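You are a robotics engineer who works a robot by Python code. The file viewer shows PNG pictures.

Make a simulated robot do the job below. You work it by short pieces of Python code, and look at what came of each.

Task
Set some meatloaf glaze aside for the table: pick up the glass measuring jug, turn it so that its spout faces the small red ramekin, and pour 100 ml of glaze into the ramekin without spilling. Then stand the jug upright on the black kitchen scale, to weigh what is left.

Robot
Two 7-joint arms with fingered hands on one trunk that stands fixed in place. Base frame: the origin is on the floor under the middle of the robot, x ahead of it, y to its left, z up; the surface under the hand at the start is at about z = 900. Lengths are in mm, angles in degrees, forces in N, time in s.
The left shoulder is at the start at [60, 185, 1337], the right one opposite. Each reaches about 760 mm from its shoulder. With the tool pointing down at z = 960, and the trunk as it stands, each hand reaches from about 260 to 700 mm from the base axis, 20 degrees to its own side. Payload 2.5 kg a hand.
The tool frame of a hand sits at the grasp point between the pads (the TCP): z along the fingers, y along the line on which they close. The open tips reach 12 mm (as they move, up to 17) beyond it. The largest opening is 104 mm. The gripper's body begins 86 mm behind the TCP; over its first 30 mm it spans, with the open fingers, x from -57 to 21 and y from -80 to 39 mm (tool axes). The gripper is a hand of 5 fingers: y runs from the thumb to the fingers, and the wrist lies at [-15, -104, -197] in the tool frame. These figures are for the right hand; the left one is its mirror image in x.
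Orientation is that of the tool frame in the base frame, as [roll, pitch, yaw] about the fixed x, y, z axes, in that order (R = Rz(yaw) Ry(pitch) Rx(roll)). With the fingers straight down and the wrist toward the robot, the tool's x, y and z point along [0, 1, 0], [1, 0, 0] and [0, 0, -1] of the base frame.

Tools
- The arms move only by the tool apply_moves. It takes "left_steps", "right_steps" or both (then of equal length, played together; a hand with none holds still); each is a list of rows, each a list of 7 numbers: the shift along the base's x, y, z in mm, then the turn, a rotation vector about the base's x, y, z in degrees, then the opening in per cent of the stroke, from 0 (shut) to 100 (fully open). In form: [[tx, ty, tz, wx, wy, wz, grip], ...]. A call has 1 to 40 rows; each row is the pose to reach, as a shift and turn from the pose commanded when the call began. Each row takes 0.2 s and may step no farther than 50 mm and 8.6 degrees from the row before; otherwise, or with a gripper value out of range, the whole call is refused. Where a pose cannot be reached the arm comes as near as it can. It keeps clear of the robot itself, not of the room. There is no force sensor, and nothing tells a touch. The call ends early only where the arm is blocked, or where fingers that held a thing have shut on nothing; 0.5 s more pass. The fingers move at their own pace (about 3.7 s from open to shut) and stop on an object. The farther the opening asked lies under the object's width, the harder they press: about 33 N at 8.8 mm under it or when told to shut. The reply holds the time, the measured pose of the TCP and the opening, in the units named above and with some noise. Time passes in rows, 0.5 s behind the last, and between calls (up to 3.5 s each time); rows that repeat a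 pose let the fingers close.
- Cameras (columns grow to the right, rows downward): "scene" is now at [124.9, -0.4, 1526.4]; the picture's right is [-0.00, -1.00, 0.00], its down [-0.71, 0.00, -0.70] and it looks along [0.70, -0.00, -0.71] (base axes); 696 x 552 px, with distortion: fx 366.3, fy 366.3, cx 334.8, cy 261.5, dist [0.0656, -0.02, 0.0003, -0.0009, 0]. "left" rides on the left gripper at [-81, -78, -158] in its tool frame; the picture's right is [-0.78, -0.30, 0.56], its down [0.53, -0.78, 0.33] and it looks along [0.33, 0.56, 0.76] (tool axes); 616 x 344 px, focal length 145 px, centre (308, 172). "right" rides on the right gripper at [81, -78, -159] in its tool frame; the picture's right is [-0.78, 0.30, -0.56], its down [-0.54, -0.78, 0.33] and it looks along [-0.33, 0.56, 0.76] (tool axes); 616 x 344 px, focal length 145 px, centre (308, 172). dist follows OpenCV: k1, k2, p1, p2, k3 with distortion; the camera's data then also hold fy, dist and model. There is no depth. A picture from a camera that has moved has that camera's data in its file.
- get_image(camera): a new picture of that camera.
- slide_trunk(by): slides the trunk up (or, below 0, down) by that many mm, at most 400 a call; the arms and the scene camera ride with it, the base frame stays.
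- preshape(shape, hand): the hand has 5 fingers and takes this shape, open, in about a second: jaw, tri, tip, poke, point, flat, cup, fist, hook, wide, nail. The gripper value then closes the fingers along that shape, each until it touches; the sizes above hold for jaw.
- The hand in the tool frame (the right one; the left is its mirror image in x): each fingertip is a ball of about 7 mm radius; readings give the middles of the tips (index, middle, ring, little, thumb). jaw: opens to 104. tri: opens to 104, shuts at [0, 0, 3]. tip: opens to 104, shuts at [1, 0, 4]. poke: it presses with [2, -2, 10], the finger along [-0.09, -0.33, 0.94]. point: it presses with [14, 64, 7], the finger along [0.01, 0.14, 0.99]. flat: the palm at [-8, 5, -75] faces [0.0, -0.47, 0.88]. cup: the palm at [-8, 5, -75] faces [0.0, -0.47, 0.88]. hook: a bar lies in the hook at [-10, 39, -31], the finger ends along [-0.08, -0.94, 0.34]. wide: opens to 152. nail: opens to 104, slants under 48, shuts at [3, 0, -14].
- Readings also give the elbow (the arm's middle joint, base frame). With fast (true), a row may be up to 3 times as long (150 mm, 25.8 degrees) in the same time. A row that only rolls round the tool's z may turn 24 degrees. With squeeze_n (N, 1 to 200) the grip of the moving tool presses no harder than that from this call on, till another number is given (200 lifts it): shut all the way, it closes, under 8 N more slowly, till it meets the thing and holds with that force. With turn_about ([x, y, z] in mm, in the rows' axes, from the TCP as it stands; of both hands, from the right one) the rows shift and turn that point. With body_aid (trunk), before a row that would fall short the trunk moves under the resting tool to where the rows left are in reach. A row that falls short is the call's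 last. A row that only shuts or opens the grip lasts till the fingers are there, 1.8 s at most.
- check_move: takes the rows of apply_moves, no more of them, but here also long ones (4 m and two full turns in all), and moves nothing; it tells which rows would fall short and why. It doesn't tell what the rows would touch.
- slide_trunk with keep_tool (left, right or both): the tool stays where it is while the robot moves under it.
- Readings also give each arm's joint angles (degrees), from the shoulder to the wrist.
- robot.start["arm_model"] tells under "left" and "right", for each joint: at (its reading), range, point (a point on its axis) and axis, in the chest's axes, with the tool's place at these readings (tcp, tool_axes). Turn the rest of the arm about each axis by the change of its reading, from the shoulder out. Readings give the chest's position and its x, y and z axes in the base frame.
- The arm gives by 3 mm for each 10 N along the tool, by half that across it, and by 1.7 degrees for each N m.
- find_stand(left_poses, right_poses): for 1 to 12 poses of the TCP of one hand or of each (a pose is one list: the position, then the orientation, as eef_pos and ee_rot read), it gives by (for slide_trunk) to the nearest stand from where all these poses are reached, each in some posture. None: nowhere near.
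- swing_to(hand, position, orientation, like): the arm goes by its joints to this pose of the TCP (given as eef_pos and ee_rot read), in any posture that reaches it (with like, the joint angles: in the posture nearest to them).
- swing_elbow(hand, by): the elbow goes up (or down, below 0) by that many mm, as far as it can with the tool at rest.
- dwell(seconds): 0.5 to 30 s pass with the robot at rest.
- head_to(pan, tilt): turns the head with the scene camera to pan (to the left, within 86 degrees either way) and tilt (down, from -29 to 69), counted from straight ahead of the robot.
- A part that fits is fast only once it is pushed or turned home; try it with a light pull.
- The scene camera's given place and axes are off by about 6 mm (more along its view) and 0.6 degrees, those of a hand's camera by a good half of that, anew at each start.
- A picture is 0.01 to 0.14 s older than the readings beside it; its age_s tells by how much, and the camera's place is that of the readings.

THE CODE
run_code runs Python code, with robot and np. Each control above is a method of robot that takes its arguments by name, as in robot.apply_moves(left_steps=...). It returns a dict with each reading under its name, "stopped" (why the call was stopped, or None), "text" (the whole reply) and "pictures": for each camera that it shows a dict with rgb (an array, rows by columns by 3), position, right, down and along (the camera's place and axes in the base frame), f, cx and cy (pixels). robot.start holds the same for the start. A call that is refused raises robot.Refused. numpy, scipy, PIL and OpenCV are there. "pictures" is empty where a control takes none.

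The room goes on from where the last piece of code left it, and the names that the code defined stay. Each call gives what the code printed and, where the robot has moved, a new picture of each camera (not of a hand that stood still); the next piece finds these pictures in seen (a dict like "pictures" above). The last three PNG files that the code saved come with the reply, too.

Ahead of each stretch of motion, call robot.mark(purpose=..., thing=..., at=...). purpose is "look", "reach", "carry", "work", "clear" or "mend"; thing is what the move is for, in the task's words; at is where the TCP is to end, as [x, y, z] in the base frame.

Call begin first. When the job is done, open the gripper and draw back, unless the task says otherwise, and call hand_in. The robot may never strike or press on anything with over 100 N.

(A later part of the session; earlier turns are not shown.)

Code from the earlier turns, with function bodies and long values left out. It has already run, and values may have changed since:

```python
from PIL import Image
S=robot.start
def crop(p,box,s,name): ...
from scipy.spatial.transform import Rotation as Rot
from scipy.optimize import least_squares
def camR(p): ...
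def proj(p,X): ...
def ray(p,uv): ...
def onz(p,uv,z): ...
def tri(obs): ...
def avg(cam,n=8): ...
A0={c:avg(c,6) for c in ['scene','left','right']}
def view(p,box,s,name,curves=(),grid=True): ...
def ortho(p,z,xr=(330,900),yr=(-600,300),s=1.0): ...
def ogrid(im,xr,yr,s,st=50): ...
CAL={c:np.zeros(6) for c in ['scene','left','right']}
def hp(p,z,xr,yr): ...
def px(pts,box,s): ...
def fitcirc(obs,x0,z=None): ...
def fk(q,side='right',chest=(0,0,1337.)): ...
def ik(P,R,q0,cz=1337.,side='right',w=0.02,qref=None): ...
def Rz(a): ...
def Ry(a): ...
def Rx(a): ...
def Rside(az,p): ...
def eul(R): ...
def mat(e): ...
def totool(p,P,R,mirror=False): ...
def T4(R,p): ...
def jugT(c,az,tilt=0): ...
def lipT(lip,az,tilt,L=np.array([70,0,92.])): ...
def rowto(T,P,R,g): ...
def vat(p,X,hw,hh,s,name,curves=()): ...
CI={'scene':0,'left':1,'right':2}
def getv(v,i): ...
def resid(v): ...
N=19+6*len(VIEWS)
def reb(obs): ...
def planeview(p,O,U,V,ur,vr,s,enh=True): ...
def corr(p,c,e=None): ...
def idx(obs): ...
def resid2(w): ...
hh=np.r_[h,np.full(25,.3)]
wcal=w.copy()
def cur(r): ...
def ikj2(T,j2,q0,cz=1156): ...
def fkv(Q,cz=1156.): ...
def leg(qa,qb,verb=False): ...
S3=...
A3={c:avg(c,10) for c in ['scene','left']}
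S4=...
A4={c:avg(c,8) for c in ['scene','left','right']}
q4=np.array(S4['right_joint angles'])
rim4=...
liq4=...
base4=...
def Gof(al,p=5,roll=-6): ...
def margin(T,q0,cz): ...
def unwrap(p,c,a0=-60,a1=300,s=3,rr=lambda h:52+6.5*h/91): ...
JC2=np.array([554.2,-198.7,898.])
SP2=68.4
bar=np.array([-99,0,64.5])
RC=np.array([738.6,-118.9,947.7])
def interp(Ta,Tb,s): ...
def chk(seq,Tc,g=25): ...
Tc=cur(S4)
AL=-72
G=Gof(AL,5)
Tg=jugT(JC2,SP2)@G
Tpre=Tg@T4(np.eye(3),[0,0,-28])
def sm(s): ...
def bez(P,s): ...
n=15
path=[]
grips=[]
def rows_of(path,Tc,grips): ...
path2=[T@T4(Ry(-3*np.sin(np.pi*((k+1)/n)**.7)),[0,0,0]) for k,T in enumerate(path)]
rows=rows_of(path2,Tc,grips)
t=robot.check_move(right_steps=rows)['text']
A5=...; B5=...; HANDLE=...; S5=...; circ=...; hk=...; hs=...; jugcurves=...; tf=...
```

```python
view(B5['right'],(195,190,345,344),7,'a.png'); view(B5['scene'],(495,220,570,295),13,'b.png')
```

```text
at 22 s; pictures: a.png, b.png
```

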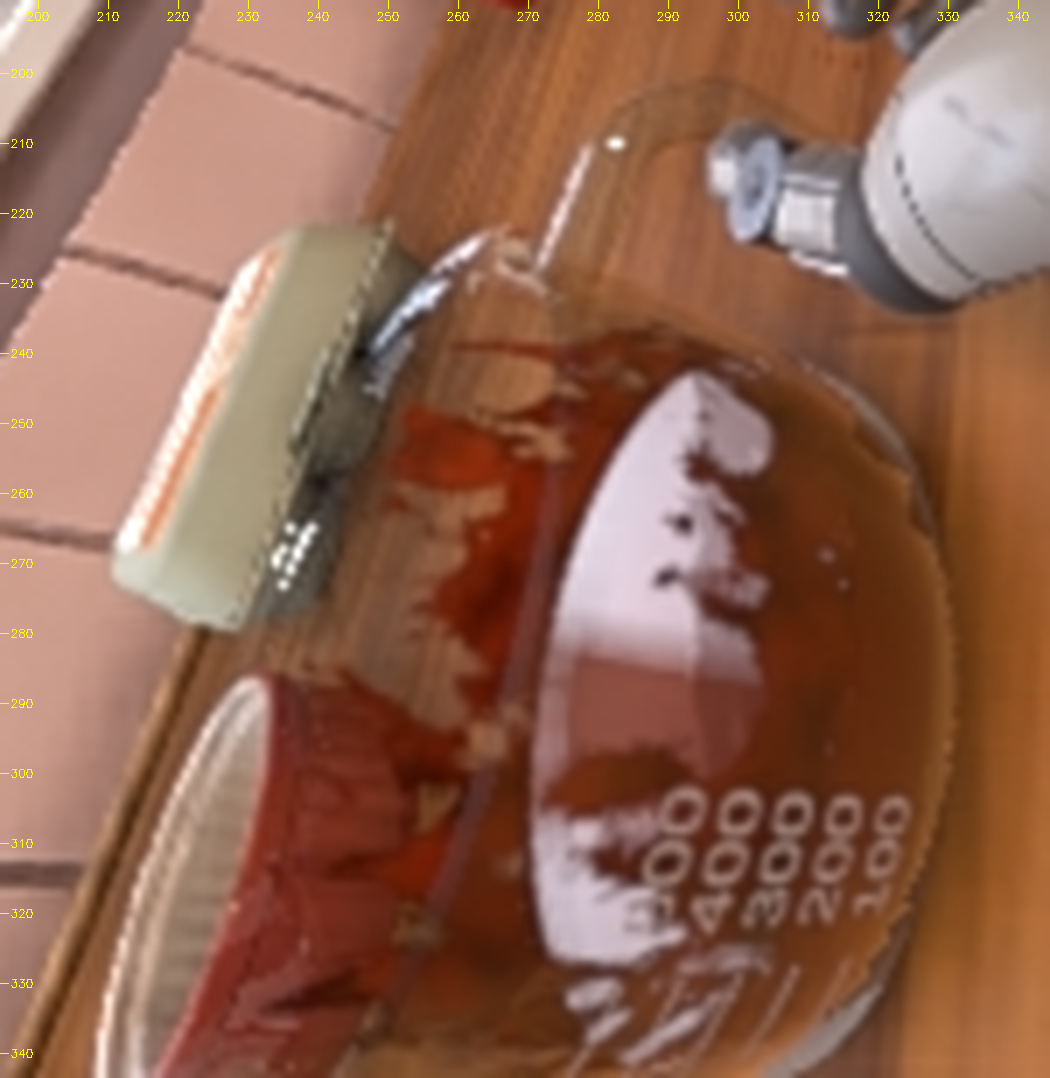

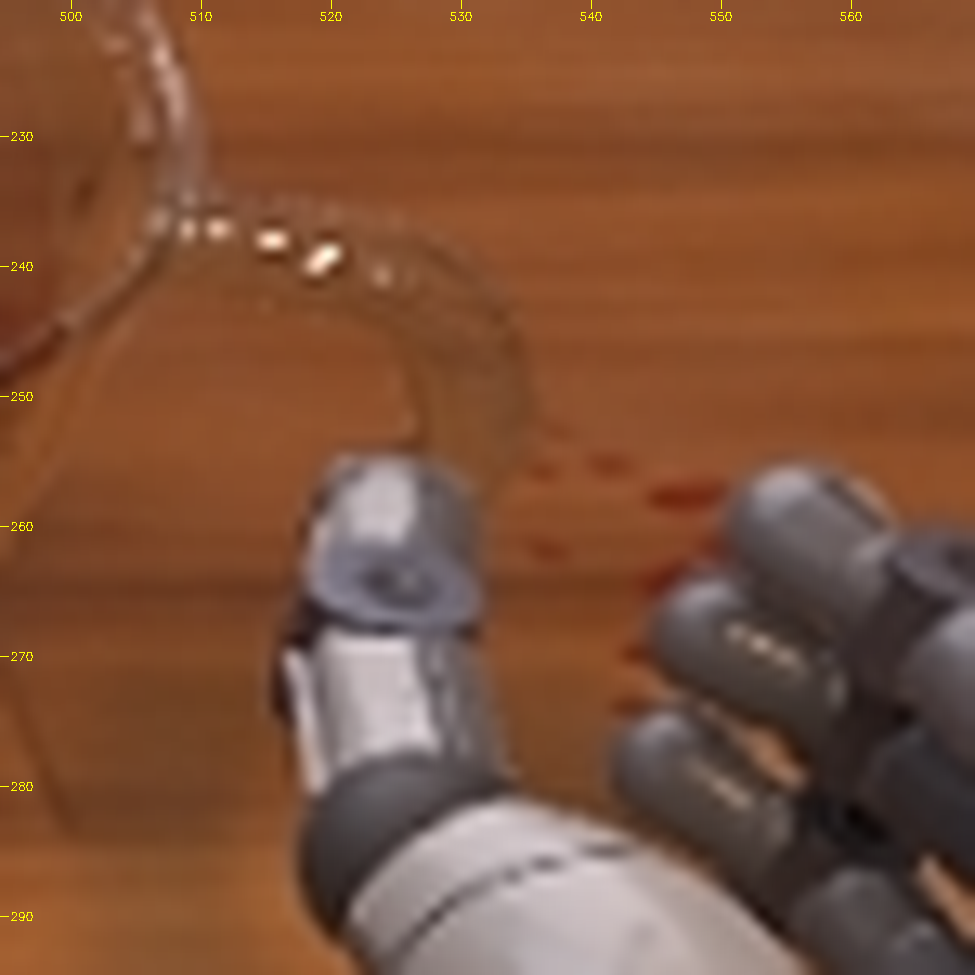

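```python
T5=cur(S5); tips5=tf(T5,S5['right_fingertips'])
hS=px([(230,245),(330,262),(410,290),(455,340),(478,400),(470,460)],(495,220),13); hR=px([(563,250),(585,195),(612,148),(650,120),(705,108),(760,118)],(195,190),7)
tS=px([(785,520),(703,630),(660,760)],(495,220),13); tR=px([(563,268),(637,314),(715,340)],(237,152),8)
rimR=px([(490,237),(420,300),(370,355),(295,555),(562,400),(548,540),(505,720),(440,890),(380,1020)],(195,190),7)
liqR=px([(690,372),(635,425),(590,505),(555,620),(535,730),(530,830),(545,950)],(195,190),7)
baseR=px([(870,405),(925,510),(950,640),(940,790),(895,945),(820,1040)],(195,190),7)
ramR=px([(255,682),(200,725),(150,815),(115,920),(103,1020),(268,740),(235,900),(180,1030)],(195,190),7)
u=np.linspace(0,hs[-1],300); HD=np.c_[-np.interp(u,hs,hk[:,0]),0*u,np.interp(u,hs,hk[:,1])]
def dcurve(p,X,uv):
    c=proj(p,X); d=uv[:,None]-c[None]; i=np.clip(np.argmin((d**2).sum(2),1),1,len(c)-2); t=c[i+1]-c[i-1]; t/=np.linalg.norm(t,axis=1)[:,None]+1e-9
    e=uv-c[i]; return e[:,0]*t[:,1]-e[:,1]*t[:,0]
NW=len(wcal)
def resid3(y,verb=False):
    w=y[:NW]; v=w[:N]; e=y[NW:]
    s5=corr(A5['scene'],'scene',v[0:6]+e[0:6]); r5=corr(A5['right'],'right',v[12:18]+e[6:12]); r4=corr(A4['right'],'right',v[12:18]+e[12:18]); l4=corr(A4['left'],'left',v[6:12]+e[18:24]); s4=corr(A4['scene'],'scene',v[0:6]+e[24:30])
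    Tj=jugT([e[30],e[31],900+v[18]],e[32]); c3=np.array([e[30],e[31],0])
    RIM=circ(w[N+2],w[N+3],400)+c3; LIQ=circ(w[N+6],w[N+7],400)+c3; BAS=circ(w[N+14],w[N+15],400)+c3; RAM=circ(w[N+10],w[N+11],400)+[w[N+8],w[N+9],0]
    o={'hS':dcurve(s5,tf(Tj,HD),hS)/.7,'hR':dcurve(r5,tf(Tj,HD),hR)/.7,'tS':(proj(s5,tips5[:3]+e[33:36])-tS).ravel()/.7,'tR':(proj(corr(A5['right'],'right',v[12:18]),tips5[:3])-tR).ravel()/.7,
    'rimR':dcurve(r5,RIM,rimR)/1.2,'liqR':dcurve(r5,LIQ,liqR)/.7,'baseR':dcurve(r5,BAS,baseR)/1.5,'ramR':dcurve(r5,RAM,ramR)/.7}
    for k,p in enumerate([s4,l4,r4]):
        o['rim4%d'%k]=dcurve(p,RIM,rim4[k][1])/.9; o['liq4%d'%k]=dcurve(p,LIQ,liq4[k][1])/.6; o['b4%d'%k]=dcurve(p,BAS,base4[k][1])/1.2
    o['pri']=e[:30]/np.array([.3]*3+[.03]*3+([.6]*3+[.1]*3)*3+[.3]*3+[.03]*3); o['p2']=e[33:36]/.7
    if verb:
        for k in o: print(k,o[k])
    return np.concatenate([resid2(w)]+list(o.values()))
y=np.r_[wcal,np.zeros(30),JC2[:2],SP2,0,0,0]; hy=np.r_[hh,[.5,.5,.5,.05,.05,.05]*5,.3,.3,.2,.3,.3,.3]
for it in range(6):
    r0=resid3(y); J=np.array([(resid3(y+np.eye(len(y))[i]*hy[i])-resid3(y-np.eye(len(y))[i]*hy[i]))/2/hy[i] for i in range(len(y))]).T
    y=y-np.linalg.lstsq(J,r0,rcond=None)[0]
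resid3(y,True); np.set_printoptions(precision=2)
print((resid(y[:N])**2).sum(),y[:18].reshape(3,6),y[18],y[N:N+16].reshape(4,4),y[N+16:NW].reshape(-1,3),y[NW:].reshape(-1,6),sep='\n')
print('bar',tf(jugT([y[NW+30],y[NW+31],900+y[18]],y[NW+32]),bar),'old',tf(jugT(JC2,SP2),bar))
```

```text
hS [-0.6  0.1  0.1 -0.7  0.2  1.3]
hR [ 1.   1.7  1.2 -0.5 -1.3  0.9]
tS [-1.1  0.   1.   1.  -0.   1.1]
tR [-0.1  0.4  0.7 -0.7  1.6  0.9]
rimR [ 0.1  0.6 -0.5  1.8 -0.  -0.2 -0.2  0.3 -0. ]
liqR [ 0.6  0.5  0.4  0.8  0.3 -0.3 -1.2]
baseR [ 0.2  0.3 -0.1  0.  -0.1  0.4]
ramR [-0.1 -0.8 -2.1 -1.8  0.6 -1.5 -2.2 -1.4]
rim40 [-1.   0.8 -0.7 -0.1  0.8  0.8  0.2 -0.6]
liq40 [ 2.1  1.1 -0.1  0.   0.4]
b40 [-0.2  0.9  0.4 -0.2]
rim41 [-0.6  1.4  1.2  0.2  0.  -0.4 -0.  -0.8 -0.5  0.1  0.4 -0.5]
liq41 [-0.9 -0.3 -0.5 -0.8 -0.6  0.4  0.2 -0.4]
b41 [0.3 0.6 0.6 0.5 0.1]
rim42 [ 1.4 -0.2 -0.4 -0.5  0.2  0.   0.5 -1.2  0.6]
liq42 [ 0.5 -0.1 -0.3 -0.2  0.4 -0.3 -1.   1.1]
b42 [ 0.4 -0.1  0.   0.4  0.7 -0.3]
pri [-0.2  0.2  0.1 -0.1 -0.2  0.1  0.4 -0.5  0.3  0.4  0.1  0.3  0.3 -0.7  0.3  0.5  0.3 -0.2  0.1  0.2 -0.1 -0.3  0.3  0.4 -0.6 -0.2  0.1  0.3 -0.6 -0.1]
p2 [ 1.1 -0.1  1.1]
841.4612199290484
[[ 6.31 -0.25  5.54 -0.05 -0.43  0.46]
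 [ 1.89 -0.07  6.25 -0.02  0.32  0.05]
 [-0.73  0.02  0.68 -0.06 -0.23  0.11]]
-3.3570099599442385
[[ 573.48 -196.67   60.97  987.14]
 [ 573.45 -197.     53.47  923.54]
 [ 739.62 -118.52   41.84  945.46]
 [ 573.39 -196.59   55.1   902.63]]
[[ 504.04 -263.01  920.86]
 [ 623.6  -147.59  989.54]
 [ 619.08 -231.14  968.54]]
[[  -0.06    0.05    0.02   -0.     -0.01    0.  ]
 [   0.27   -0.3     0.17    0.04    0.01    0.03]
 [   0.2    -0.39    0.17    0.05    0.03   -0.02]
 [   0.05    0.14   -0.06   -0.03    0.03    0.04]
 [  -0.17   -0.06    0.04    0.01   -0.02   -0.  ]
 [ 553.99 -198.26   66.73    0.77   -0.05    0.74]]
bar [[ 514.87 -289.21  961.14]] old [[ 517.76 -290.75  962.5 ]]
at 22 s; pictures: none, as the robot has not moved
```

```python
for c,i in CI.items(): CAL[c]=y[6*i:6*i+6].copy()
ycal=y.copy(); ZT=900+y[18]; RC=np.array([y[N+8],y[N+9],y[N+11]])
JC2=np.array([y[NW+30],y[NW+31],ZT]); SP2=y[NW+32]
CMD=Tpre.copy(); CMD[:3,3]=(Tpre[:3,3]+T5[:3,3])/2
Tg=T4(Tpre[:3,:3],[514.2,-289.2,961.8])
path=[interp(CMD,Tg,s) for s in [.15,.4,.7,.92,1]]+[Tg]
rows=rows_of(path,CMD,[25]*5+[0]); t=robot.check_move(right_steps=rows)['text']; print(t)
def short(r): print({k:r[k] for k in ['stopped','time','right_eef_pos','right_ee_rot','right_width','right_fingertips','right_joint angles','right_elbow','chest position']})
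def snap(n=8,cams=('scene','left','right')): return {c:corr(avg(c,n),c) for c in cams}
if t.startswith('every'):
    robot.mark(purpose='reach',thing='glass measuring jug',at=[float(x) for x in Tg[:3,3]])
    S6=robot.apply_moves(right_steps=rows); short(S6); CMD=Tg.copy()
    B6=snap(); cv=jugcurves(jugT(JC2,SP2))+[(tf(cur(S6),S6['right_fingertips']),(255,0,255))]
    view(B6['scene'],(405,185,565,305),7,'a.png',cv); view(B6['right'],(205,150,385,344),6,'b.png',cv)
```

```text
every row is in reach
right fingertips at the last pose, as now bent (base frame): [[516.0, -309.0, 966.0], [516.0, -308.0, 949.0], [511.0, -307.0, 933.0], [499.0, -310.0, 917.0], [518.0, -269.0, 964.0]]
{'stopped': None, 'time': 25.7, 'right_eef_pos': [514.4, -288.5, 962.3], 'right_ee_rot': [-115.5, -83.5, -67.8], 'right_width': 1.4, 'right_fingertips': [[5.1, 2.5, 1.6], [-12.1, 0.0, 2.0], [-26.6, 6.0, -1.2], [-42.8, 1.6, -12.3], [-2.2, -4.4, -1.5]], 'right_joint angles': [88.3, 43.6, -133.0, 113.3, 1.0, -107.7, -132.7], 'right_elbow': [262.5, -357.4, 1137.0], 'chest position': [0.9, 0.7, 1156.4]}
at 26 s; pictures: scene, right, a.png, b.png
```

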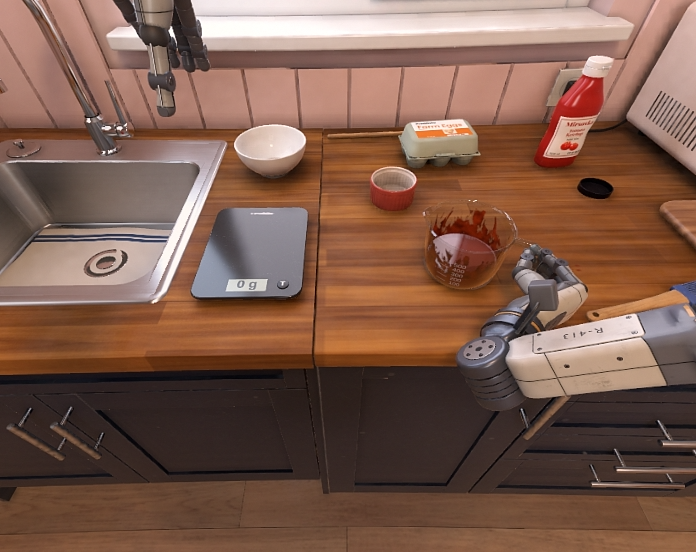

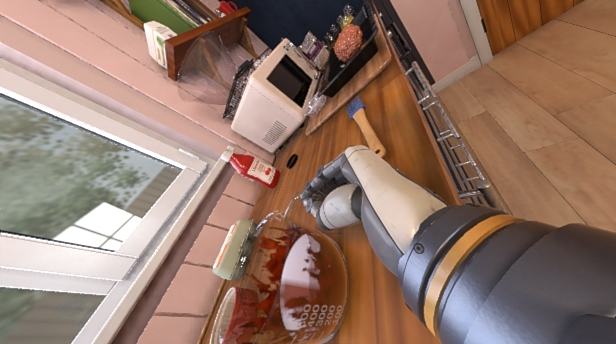

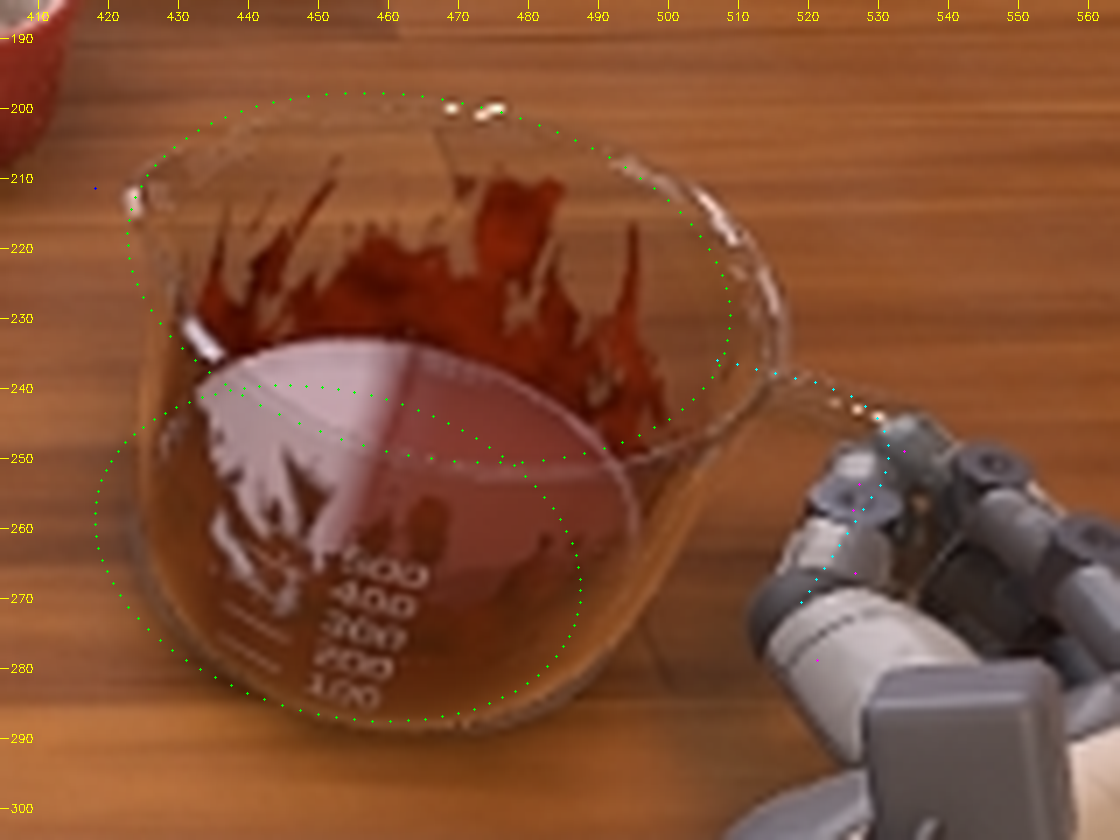

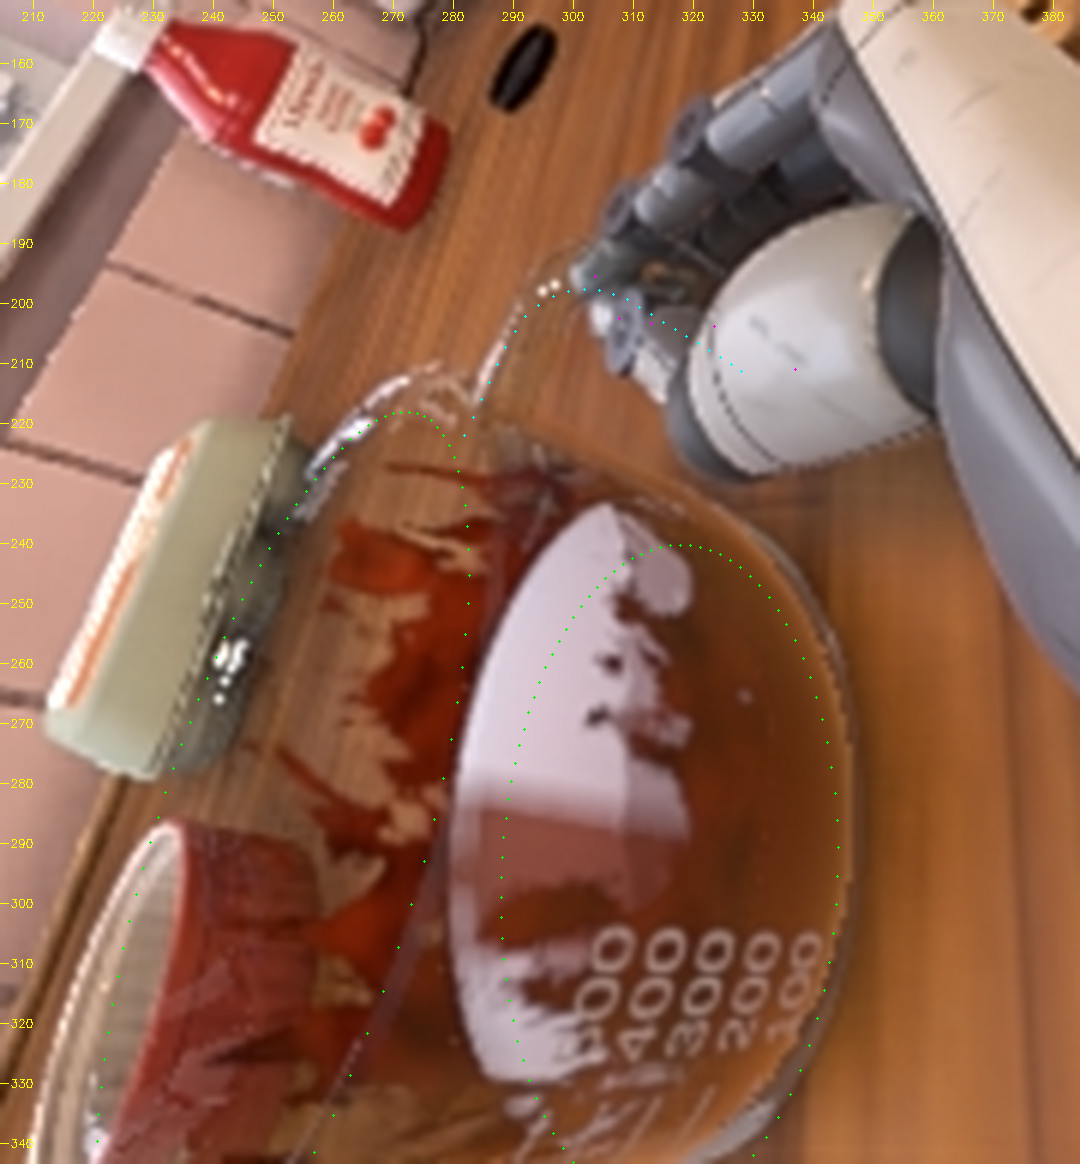

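```python
B5={c:corr(A5[c],c) for c in A5}
# marks on the jug (last zero of each number) triangulated in the jug's frame
z5R=px([(682,810),(737,810),(789,812),(840,815),(890,815)],(195,190),7); z5S=px([(283,522),(274,555),(262,584),(249,614),(237,645)],(421,192),7)
Tj2=jugT(JC2,SP2); MK=[]
for a,b in zip(z5R,z5S):
    X,e=tri([(B5['right'],a),(B5['scene'],b)]); x=tf(np.linalg.inv(Tj2),X)[0]; print(x,np.hypot(*x[:2]),e)
def onwall(p,uv,T,rr,far=False):
    Ti=np.linalg.inv(T); o=tf(Ti,p['position'])[0]; out=[]
    for d in ray(p,uv)@Ti[:3,:3].T:
        t=np.arange(50,900,.05); X=o+t[:,None]*d; ins=np.where(np.hypot(X[:,0],X[:,1])<rr(X[:,2]))[0]; out.append(X[ins[-1 if far else 0]])
    return np.array(out)
rout=lambda h:55.5+6.5*h/91; rin=lambda h:51.7+6.8*h/91
MK=onwall(B5['right'],z5R,Tj2,rout); print(MK)
SPOT=onwall(B5['right'],px([(682,522),(667,577),(827,555)],(195,190),7),Tj2,rin); print(SPOT)
HR=ycal[N+3]-ZT; RIM=circ(61,HR,400); BAS=circ(55.1,6,400); print(HR,ycal[N+7]-ZT)
def pert(T,e): return T@T4(np.eye(3),[0,0,45])@T4(Rot.from_rotvec(np.radians(e[3:])).as_matrix(),e[:3])@T4(np.eye(3),[0,0,-45])
def fitjug(T0,pts=(),crv=(),verb=True):
    def f(e):
        T=pert(T0,e); return np.concatenate([(proj(p,tf(T,X))-uv).ravel()/s for p,X,uv,s in pts]+[dcurve(p,tf(T,X),uv)/s for p,X,uv,s in crv]+[e/30])
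    s=least_squares(f,np.zeros(6),loss='soft_l1',diff_step=None,x_scale=1.0); T=pert(T0,s.x)
    if verb: print('jug',T[:3,3],'az,tilt,roll',Rot.from_matrix(T[:3,:3]).as_euler('ZYX',degrees=True),'rms',round(np.std(s.fun),2),'sd',np.sqrt(np.diag(np.linalg.inv(s.jac.T@s.jac))))
    return T
bR=(205,150); bS=(405,185)
Tj6=fitjug(Tj2,[(B6['right'],np.r_[MK,SPOT],px([(613,948),(666,949),(716,951),(762,953),(807,953),(610,662),(599,715),(745,695)],bR,6),.5),(B6['scene'],MK,px([(411,574),(403,607),(392,637),(380,667),(368,697)],bS,7),.6)],
 [(B6['scene'],RIM,px([(452,108),(490,110),(630,165),(720,220),(770,300),(775,375),(720,432),(640,465),(540,476),(440,462),(203,340)],bS,7),.9),(B6['scene'],BAS,px([(135,540),(170,615),(260,682),(430,728),(540,712)],bS,7),1.2),(B6['right'],BAS,px([(790,570),(845,700),(855,850),(830,990),(770,1110)],bR,6),1.5)])
T6=cur(S6); print(tf(np.linalg.inv(T6)@Tj6,HANDLE[8:]))
view(B6['scene'],(505,228,570,285),16,'a.png'); view(B6['right'],(280,172,345,230),16,'b.png')
```

```text
[-12.15  61.63  61.93] 62.81507729411491 [array([-0.3, -0.2]), array([-0.1,  0.2])]
[-12.59  61.7   52.64] 62.96939466796471 [array([-0., -0.]), array([-0.,  0.])]
[-12.26  60.72  42.57] 61.945359266486115 [array([-0., -0.]), array([-0.,  0.])]
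[-11.78  59.73  31.88] 60.880898718272725 [array([0., 0.]), array([ 0., -0.])]
[-11.54  58.52  20.53] 59.644599443451064 [array([0.1, 0.1]), array([ 0. , -0.1])]
[[-10.13  58.85  59.23]
 [-10.22  58.13  49.4 ]
 [-10.07  57.42  39.33]
 [ -9.78  56.68  28.71]
 [ -9.86  55.88  17.74]]
[[-38.1   41.84  65.56]
 [-32.32  46.63  67.61]
 [-37.22  39.37  33.63]]
90.50083308373553 26.901362532379608
jug [ 547.58 -205.3   898.38] az,tilt,roll [63.06 -0.18 -0.07] rms 0.58 sd [0.61 0.55 0.72 0.47 0.44 0.66]
[[ 16.06  -4.02  -8.75]
 [ 14.06  -1.09  -9.83]
 [ 11.37   1.23 -10.58]
 [  8.3    3.23 -11.15]
 [  4.98   4.71 -11.48]
 [  1.39   5.62 -11.53]
 [ -2.23   6.29 -11.48]
 [ -5.92   6.38 -11.17]
 [ -9.61   6.48 -10.86]
 [-13.31   6.57 -10.55]
 [-17.     6.67 -10.24]
 [-20.69   6.76  -9.93]
 [-24.38   6.85  -9.62]
 [-28.07   6.95  -9.31]
 [-31.76   7.04  -9.  ]
 [-35.45   7.13  -8.69]
 [-39.14   7.23  -8.38]]
at 26 s; pictures: a.png, b.png
```

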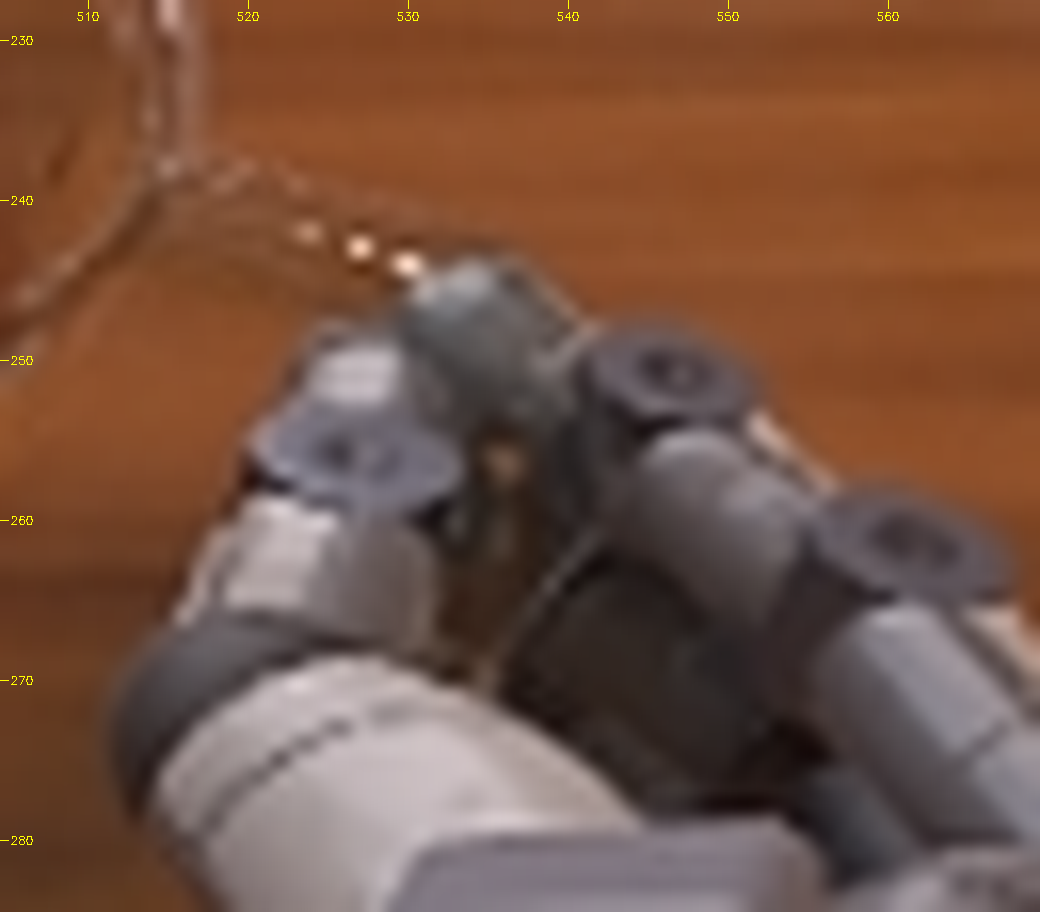

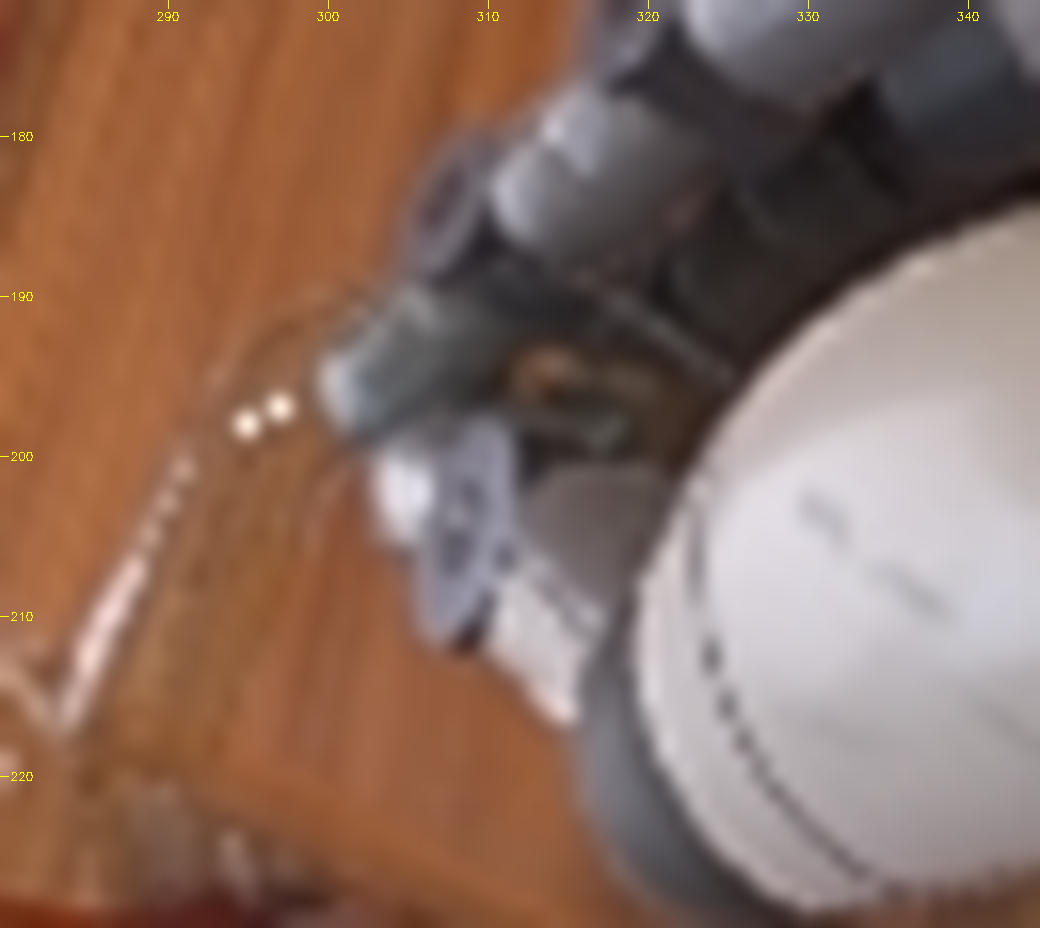

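```python
def onplane_tool(p,uv,T,x):
    Ti=np.linalg.inv(T); o=tf(Ti,p['position'])[0]; d=ray(p,uv)@Ti[:3,:3].T; return o+d*((x-o[0])/d[:,0])[:,None]
for nm,a,b in [('index DIP',(670,372),(450,205)),('index PIP',(910,550),(622,20)),('thumb IP',(355,455),(463,520)),('index tip',(455,315),(375,385)),('thumb MCP',(250,740),(690,700))]:
    X,e=tri([(B6['scene'],px(a,(505,228),16)),(B6['right'],px(b,(280,172),16))]); print(nm,tf(np.linalg.inv(T6),X),e,[onplane_tool(B6['right'],px(b,(280,172),16),T6,x)[0] for x in (5,10,17)])
for nm,a,b in [('index DIP',(960,565),(597,185)),('thumb IP',(395,582),(527,520))]:
    X,e=tri([(B5['scene'],px(a,(495,220),13)),(B5['right'],px(b,(237,152),8))]); print('open',nm,tf(np.linalg.inv(T5),X),e,[onplane_tool(B5['right'],px(b,(237,152),8),T5,x)[0] for x in (10,17)])
Image.fromarray(np.vstack([np.hstack([planeview(B[c],tf(T,[x,0,0])[0],T[:3,1],T[:3,2],(-45,55),(-60,45),5,False) for c in ['scene','right']]) for B,T,x in [(B5,T5,6),(B6,T6,6)]])).save('a.png')
```

```text
index DIP [[ 6.89 18.43 -1.8 ]] [array([-0.1, -0. ]), array([ 0. , -0.1])] [array([ 5.  , 20.69,  2.07]), array([10.  , 14.26, -8.35]), array([ 17.  ,   5.25, -22.95])]
index PIP [[  9.64  27.39 -26.15]] [array([-0.9, -0.3]), array([ 0.4, -0.8])] [array([  5.  ,  33.07, -17.22]), array([ 10.  ,  25.82, -26.38]), array([ 17.  ,  15.68, -39.21])]
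thumb IP [[  1.99 -10.61 -12.01]] [array([-0.,  0.]), array([-0., -0.])] [array([  5.  , -13.17, -17.53]), array([ 10.  , -17.38, -26.67]), array([ 17.  , -23.28, -39.47])]
index tip [[2.45 5.62 9.24]] [array([ 0.2, -0. ]), array([0. , 0.2])] [array([5.  , 3.24, 4.09]), array([10.  , -2.05, -6.47]), array([ 17.  ,  -9.46, -21.25])]
thumb MCP [[  3.78 -31.69 -50.87]] [array([ 1.1, -1. ]), array([1.4, 1.7])] [array([  5.  , -30.53, -49.84]), array([ 10.  , -33.6 , -56.86]), array([ 17.  , -37.91, -66.69])]
open index DIP [[ 7.14 36.    0.84]] [array([-0.4, -0.1]), array([ 0.1, -0.3])] [array([10. , 31.1, -5.2]), array([ 17.  ,  20.58, -19.79])]
open thumb IP [[  7.34 -28.46 -13.42]] [array([-0.5,  0.3]), array([-0.3, -0.6])] [array([ 10.  , -31.02, -19.65]), array([ 17.  , -35.53, -32.84])]
at 26 s; pictures: a.png
```

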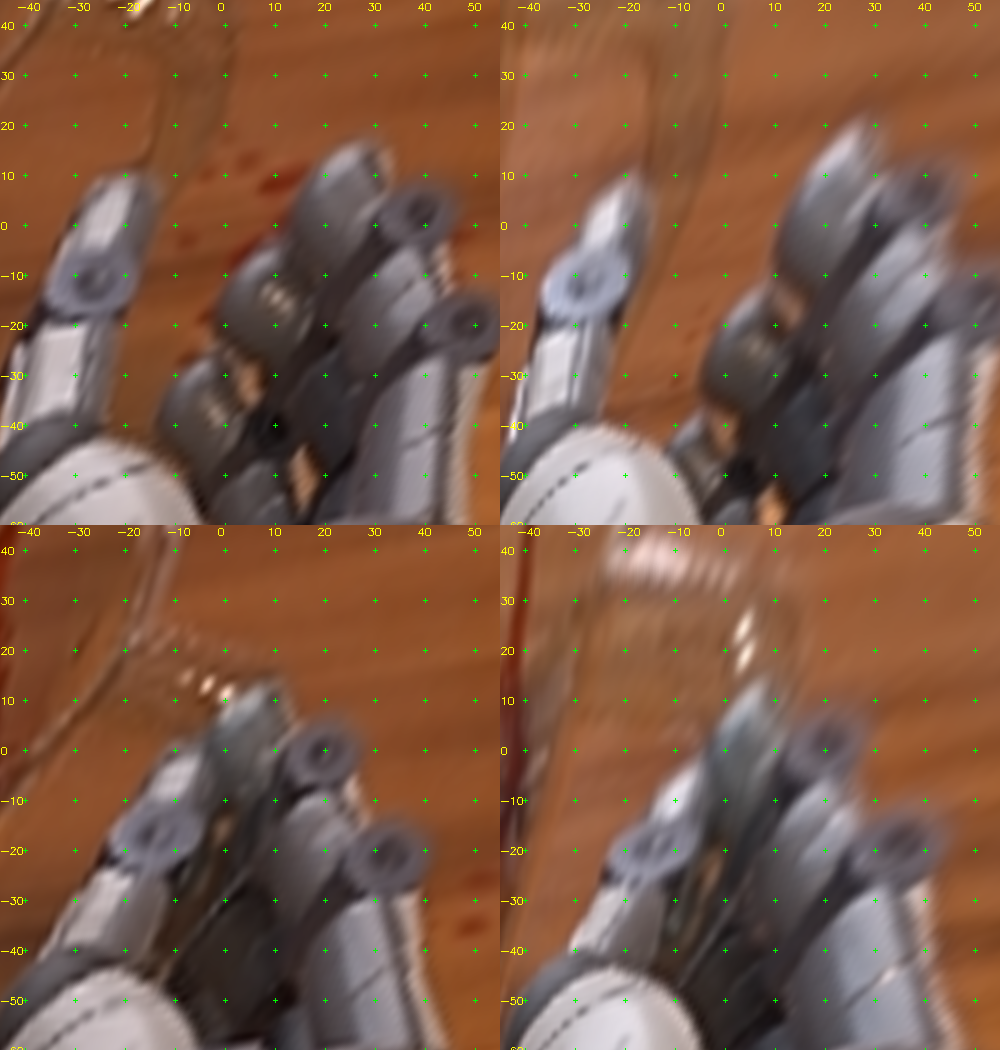

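```python
lat=Rz(63)[:,1]
Tl=T4(Rot.from_rotvec(lat*np.radians(-4)).as_matrix()@CMD[:3,:3],CMD[:3,3]+[0,0,18])
path=[interp(CMD,Tl,s) for s in [.1,.3,.55,.8,1]]
rows=rows_of(path,CMD,[0]*5); t=robot.check_move(right_steps=rows)['text']; print(t)
if t.startswith('every'):
    robot.mark(purpose='carry',thing='glass measuring jug',at=[770,-275,1085])
    S7=robot.apply_moves(right_steps=rows); short(S7); CMD=Tl.copy()
    B7=snap(); T7=cur(S7); cv=jugcurves(T7@np.linalg.inv(T6)@Tj6)
    view(B7['scene'],(405,170,565,300),7,'a.png',cv); view(B7['right'],(205,150,385,344),6,'b.png',cv)
```

```text
every row is in reach
right fingertips at the last pose, as now bent (base frame): [[515.0, -292.0, 984.0], [515.0, -286.0, 968.0], [512.0, -291.0, 952.0], [501.0, -284.0, 938.0], [513.0, -285.0, 979.0]]
{'stopped': None, 'time': 27.2, 'right_eef_pos': [513.0, -289.7, 980.2], 'right_ee_rot': [-99.5, -80.3, -83.9], 'right_width': 0.0, 'right_fingertips': [[6.6, 1.0, 3.8], [-12.2, -1.9, 4.3], [-27.0, 4.5, -1.4], [-42.0, 0.9, -12.1], [-2.8, -3.6, 0.2]], 'right_joint angles': [85.2, 49.1, -124.2, 116.6, -2.7, -107.0, -137.3], 'right_elbow': [248.7, -376.7, 1132.9], 'chest position': [0.2, -0.4, 1156.9]}
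at 27 s; pictures: scene, right, a.png, b.png
```

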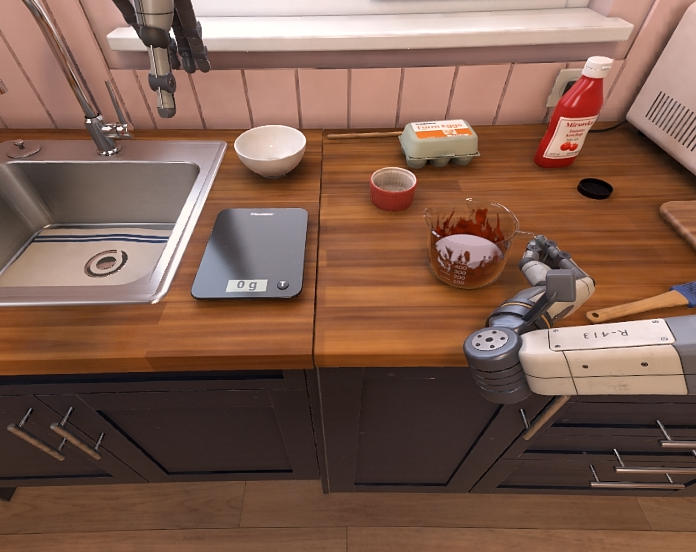

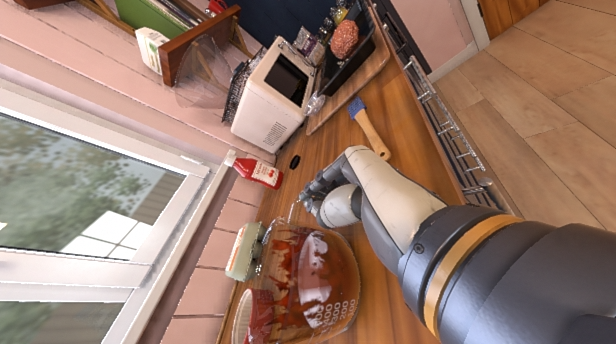

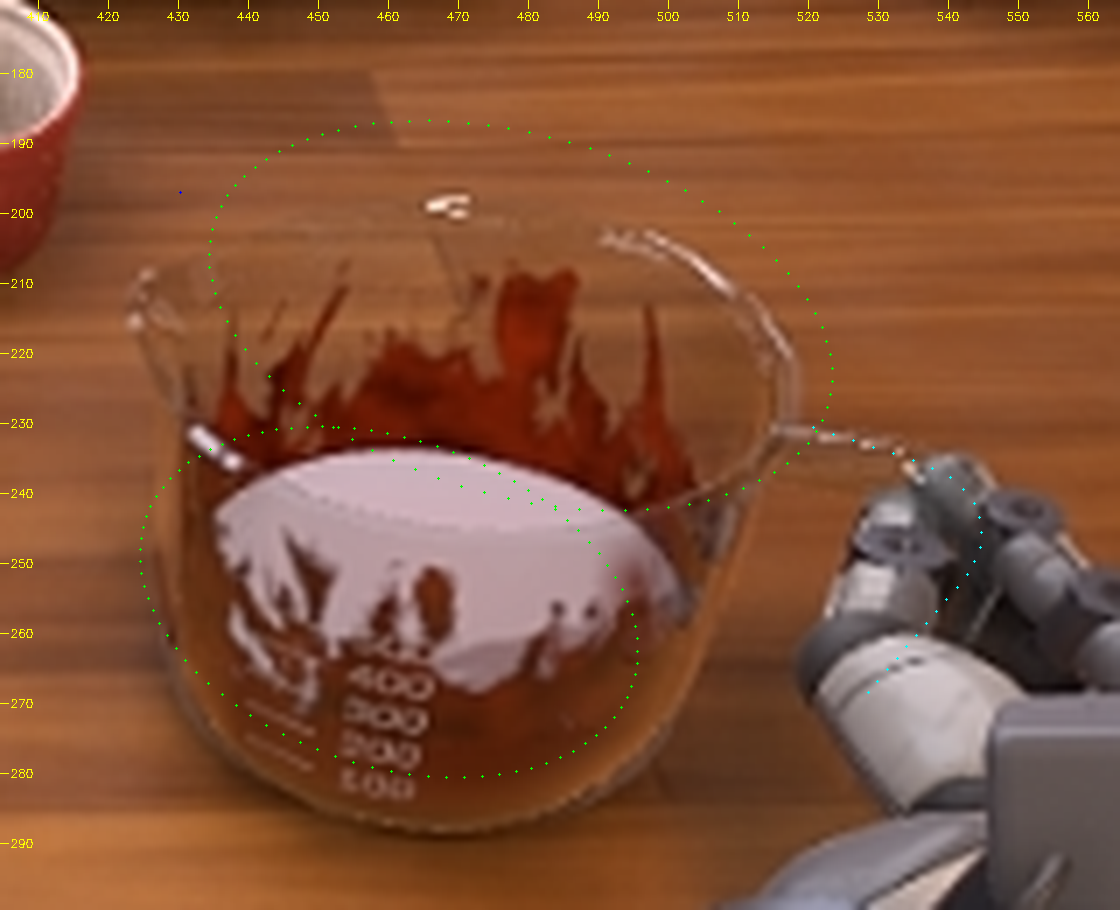

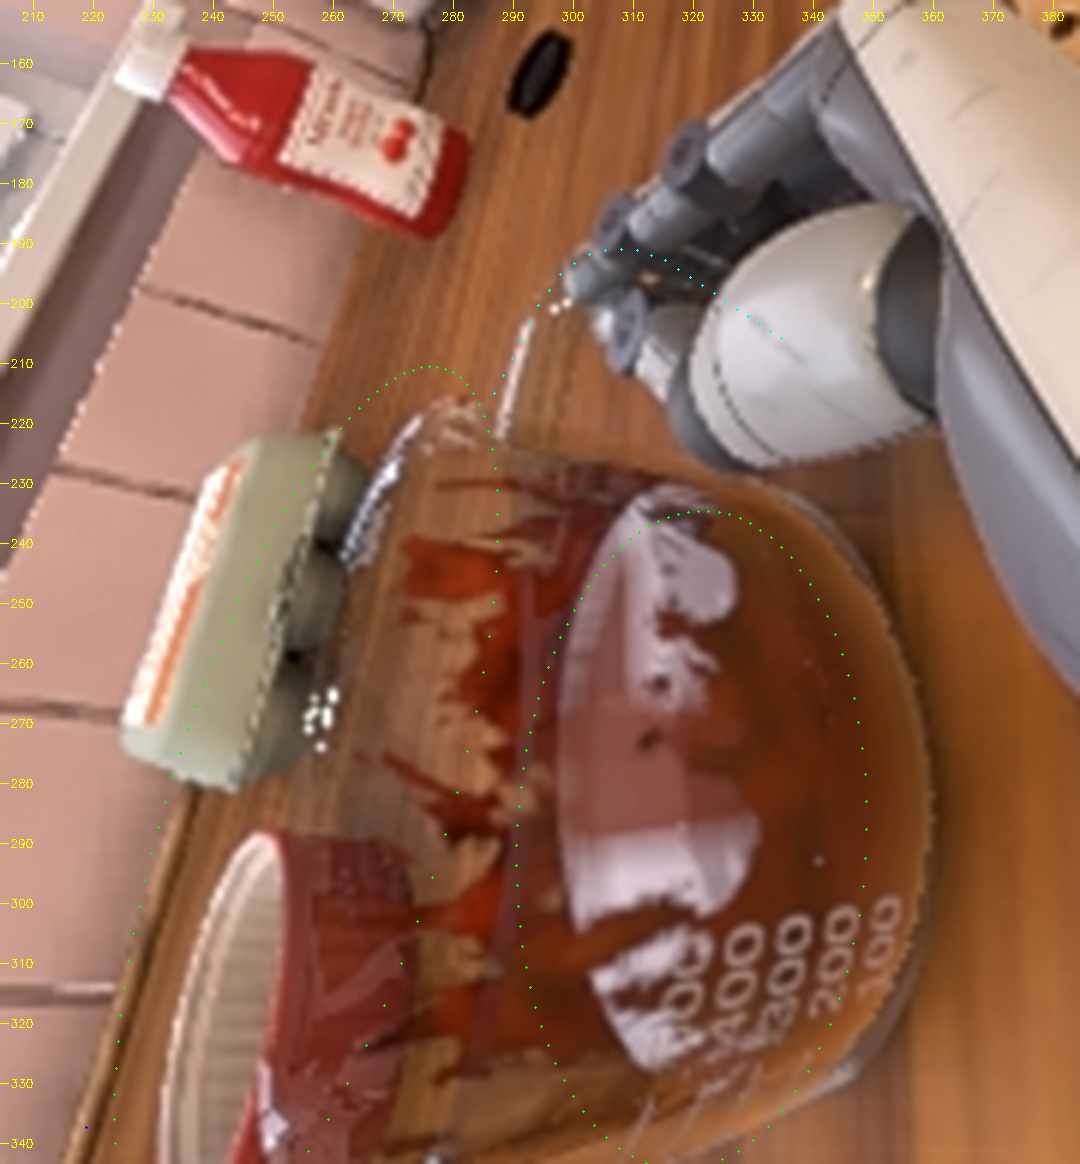

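```python
bS=(405,170)
Tj7=fitjug(Tj6,[(B7['right'],np.r_[MK[1:],SPOT],px([(745,946),(793,934),(840,925),(886,917),(659,683),(651,739),(807,662)],bR,6),.5),(B7['scene'],MK[1:],px([(418,687),(414,722),(407,755),(401,788)],bS,7),.6)],
 [(B7['scene'],RIM,px([(447,207),(640,238),(710,275),(770,335),(785,410),(740,470),(680,503),(600,523),(480,530),(380,514),(215,447)],bS,7),.9),(B7['scene'],BAS,px([(170,665),(215,745),(320,805),(440,830),(560,808),(650,745)],bS,7),1.2),(B7['right'],BAS,px([(830,530),(905,660),(930,820),(915,950),(850,1070)],bR,6),1.5)])
print(tf(np.linalg.inv(T7)@Tj7,HANDLE[6:])); print(tf(Tj7,circ(52,0))[:,2].min())
```

```text
jug [ 541.55 -212.83  905.34] az,tilt,roll [61.19  7.    1.8 ] rms 1.24 sd [0.74 0.66 0.88 0.58 0.57 0.82]
[[ 15.65 -14.73  -5.23]
 [ 15.93 -11.4   -6.83]
 [ 15.09  -8.2   -8.3 ]
 [ 13.71  -5.06  -9.7 ]
 [ 11.51  -2.38 -10.81]
 [  8.89   0.04 -11.77]
 [  5.9    2.01 -12.49]
 [  2.53   3.48 -12.94]
 [ -0.92   4.72 -13.28]
 [ -4.56   5.42 -13.35]
 [ -8.2    6.13 -13.42]
 [-11.83   6.83 -13.48]
 [-15.47   7.53 -13.55]
 [-19.11   8.23 -13.62]
 [-22.75   8.93 -13.69]
 [-26.39   9.63 -13.75]
 [-30.02  10.33 -13.82]
 [-33.66  11.03 -13.89]
 [-37.3   11.73 -13.95]]
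898.7999048358016
at 27 s; pictures: none, as the robot has not moved
```

```python
def curL(r): return T4(mat(r['left_ee_rot']),np.array(r['left_eef_pos']))
def ballc(p,X,r=7):
    out=[]
    for x in X:
        d=x-p['position']; d/=np.linalg.norm(d); a=np.cross(d,[0,0,1.]); a/=np.linalg.norm(a); b=np.cross(d,a); t=np.linspace(0,2*np.pi,24)[:,None]; out.append(x+r*(np.cos(t)*a+np.sin(t)*b)); out.append(x[None])
    return np.vstack(out)
ims=[]
for p,X,box in [(corr(A0['scene'],'scene'),tf(curL(S),S['left_fingertips']),(200,165,255,215)),(corr(A3['scene'],'scene'),tf(curL(S3),S3['left_fingertips']),(162,35,217,85)),(corr(A0['scene'],'scene'),tf(cur(S),S['right_fingertips']),(528,195,583,245)),(B5['scene'],tips5,(520,245,575,295))]:
    view(p,box,10,'a.png',[(ballc(p,X[:3]),(0,255,0))]); ims.append(np.array(Image.open('a.png')))
Image.fromarray(np.vstack([np.hstack(ims[:2]),np.hstack(ims[2:])])).save('a.png')
```

```text
at 27 s; pictures: a.png
```

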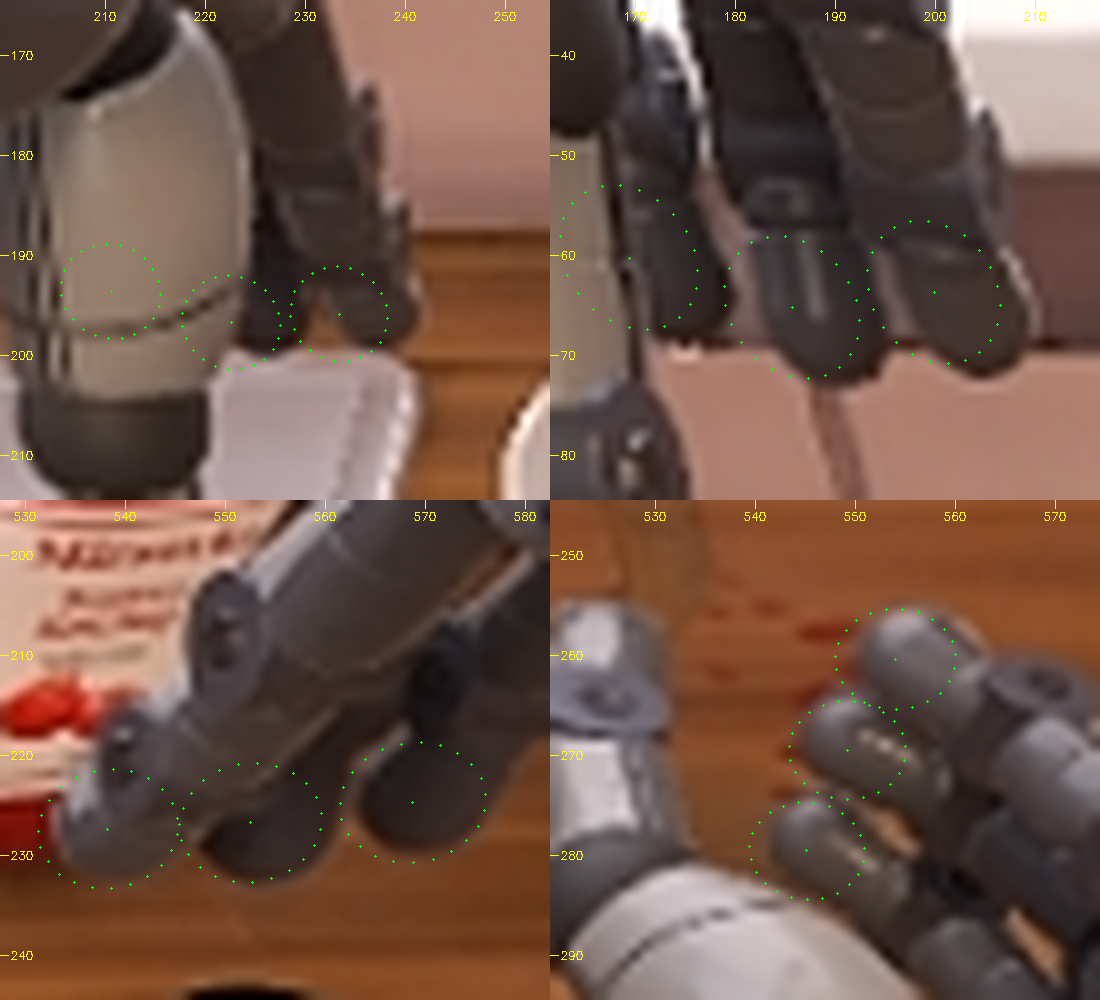

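```python
LT=[(A0['scene'],tf(curL(S),S['left_fingertips'])[:2],px([(374,312),(267,314)],(200,165),10)),(A3['scene'],tf(curL(S3),S3['left_fingertips'])[:3],px([(420,315),(280,320),(125,280)],(162,35),10)),(A0['scene'],tf(cur(S),S['right_fingertips'])[:3],px([(112,329),(264,330),(423,296)],(528,195),10))]
def resid4(y,zt=None,verb=False):
    o=[(proj(corr(p,'scene',y[:6]),X)-uv).ravel()/.6 for p,X,uv in LT]
    r=resid3(y); n0=len(resid(y[:N]))-N-12
    if verb: print(o,'tex',(r[:n0]**2).sum(),'rest',(r[n0:]**2).sum())
    r[:n0]*=.7
    return np.concatenate([r]+o+[[0 if zt is None else (y[18]-zt)/.05]])
sol={}
for zt in [None,0.]:
    y=ycal.copy()
    for it in range(3):
        r0=resid4(y,zt); J=np.array([(resid4(y+np.eye(len(y))[i]*hy[i],zt)-resid4(y-np.eye(len(y))[i]*hy[i],zt))/2/hy[i] for i in range(len(y))]).T if it==0 and zt is None else J
        J[-1]=0; J[-1,18]=0 if zt is None else 20
        y=y-np.linalg.lstsq(J,r0,rcond=None)[0]
    for it in range(12): y=y-np.linalg.lstsq(J,resid4(y,zt),rcond=None)[0]
    print(zt,(resid4(y,zt,True)**2).sum()); sol[zt]=y
    print(y[:18].reshape(3,6),y[18],y[N:N+16].reshape(4,4),y[N+16:NW].reshape(-1,3),y[NW+30:],sep='\n')
    print('bar',tf(jugT([y[NW+30],y[NW+31],900+y[18]],y[NW+32]),bar))
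```

```text
[array([-2.18,  0.82, -2.19,  1.88]), array([-0.43, -1.61, -0.54,  0.04, -1.58, -1.55]), array([ 0.37,  0.64, -1.36, -0.52, -0.98,  1.85])] tex 829.8168198848398 rest 300.8319399147442
None 736.1653211145664
[[ 4.29  0.67  2.71  0.06 -0.46  0.38]
 [ 0.44  0.74  3.92 -0.02  0.2   0.04]
 [-1.21  0.06 -1.57 -0.   -0.18  0.13]]
-1.9113416963430476
[[ 573.03 -195.66   61.15  988.56]
 [ 573.04 -196.02   53.52  924.97]
 [ 739.7  -117.26   41.97  946.74]
 [ 572.94 -195.59   55.22  903.96]]
[[ 503.63 -262.31  921.95]
 [ 623.18 -146.5   991.  ]
 [ 618.8  -230.24  969.95]]
[ 553.24 -196.81   66.67    1.05    0.25    0.77]
bar [[ 514.04 -287.72  962.59]]
[array([-2.29,  1.12, -2.31,  2.18]), array([-0.26, -1.43, -0.38,  0.2 , -1.41, -1.4 ]), array([ 0.31,  0.92, -1.44, -0.23, -1.08,  2.14])] tex 843.1232647957108 rest 302.98611767083867
0.0 747.8501366038184
[[ 3.85  1.31  2.88  0.16 -0.41  0.37]
 [ 0.34  0.89  2.78  0.02  0.18  0.03]
 [-1.55 -0.07 -2.69  0.02 -0.13  0.18]]
-0.013431790286013335
[[ 572.63 -195.45   61.1   990.05]
 [ 572.67 -195.83   53.42  926.68]
 [ 739.14 -117.29   41.93  948.46]
 [ 572.53 -195.38   55.07  905.62]]
[[ 503.24 -261.84  923.74]
 [ 622.55 -146.35  992.67]
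 [ 618.19 -229.93  971.69]]
[ 552.33 -196.19   66.02    1.12    0.15    0.91]
bar [[ 512.09 -286.64  964.49]]
at 27 s; pictures: none, as the robot has not moved
```

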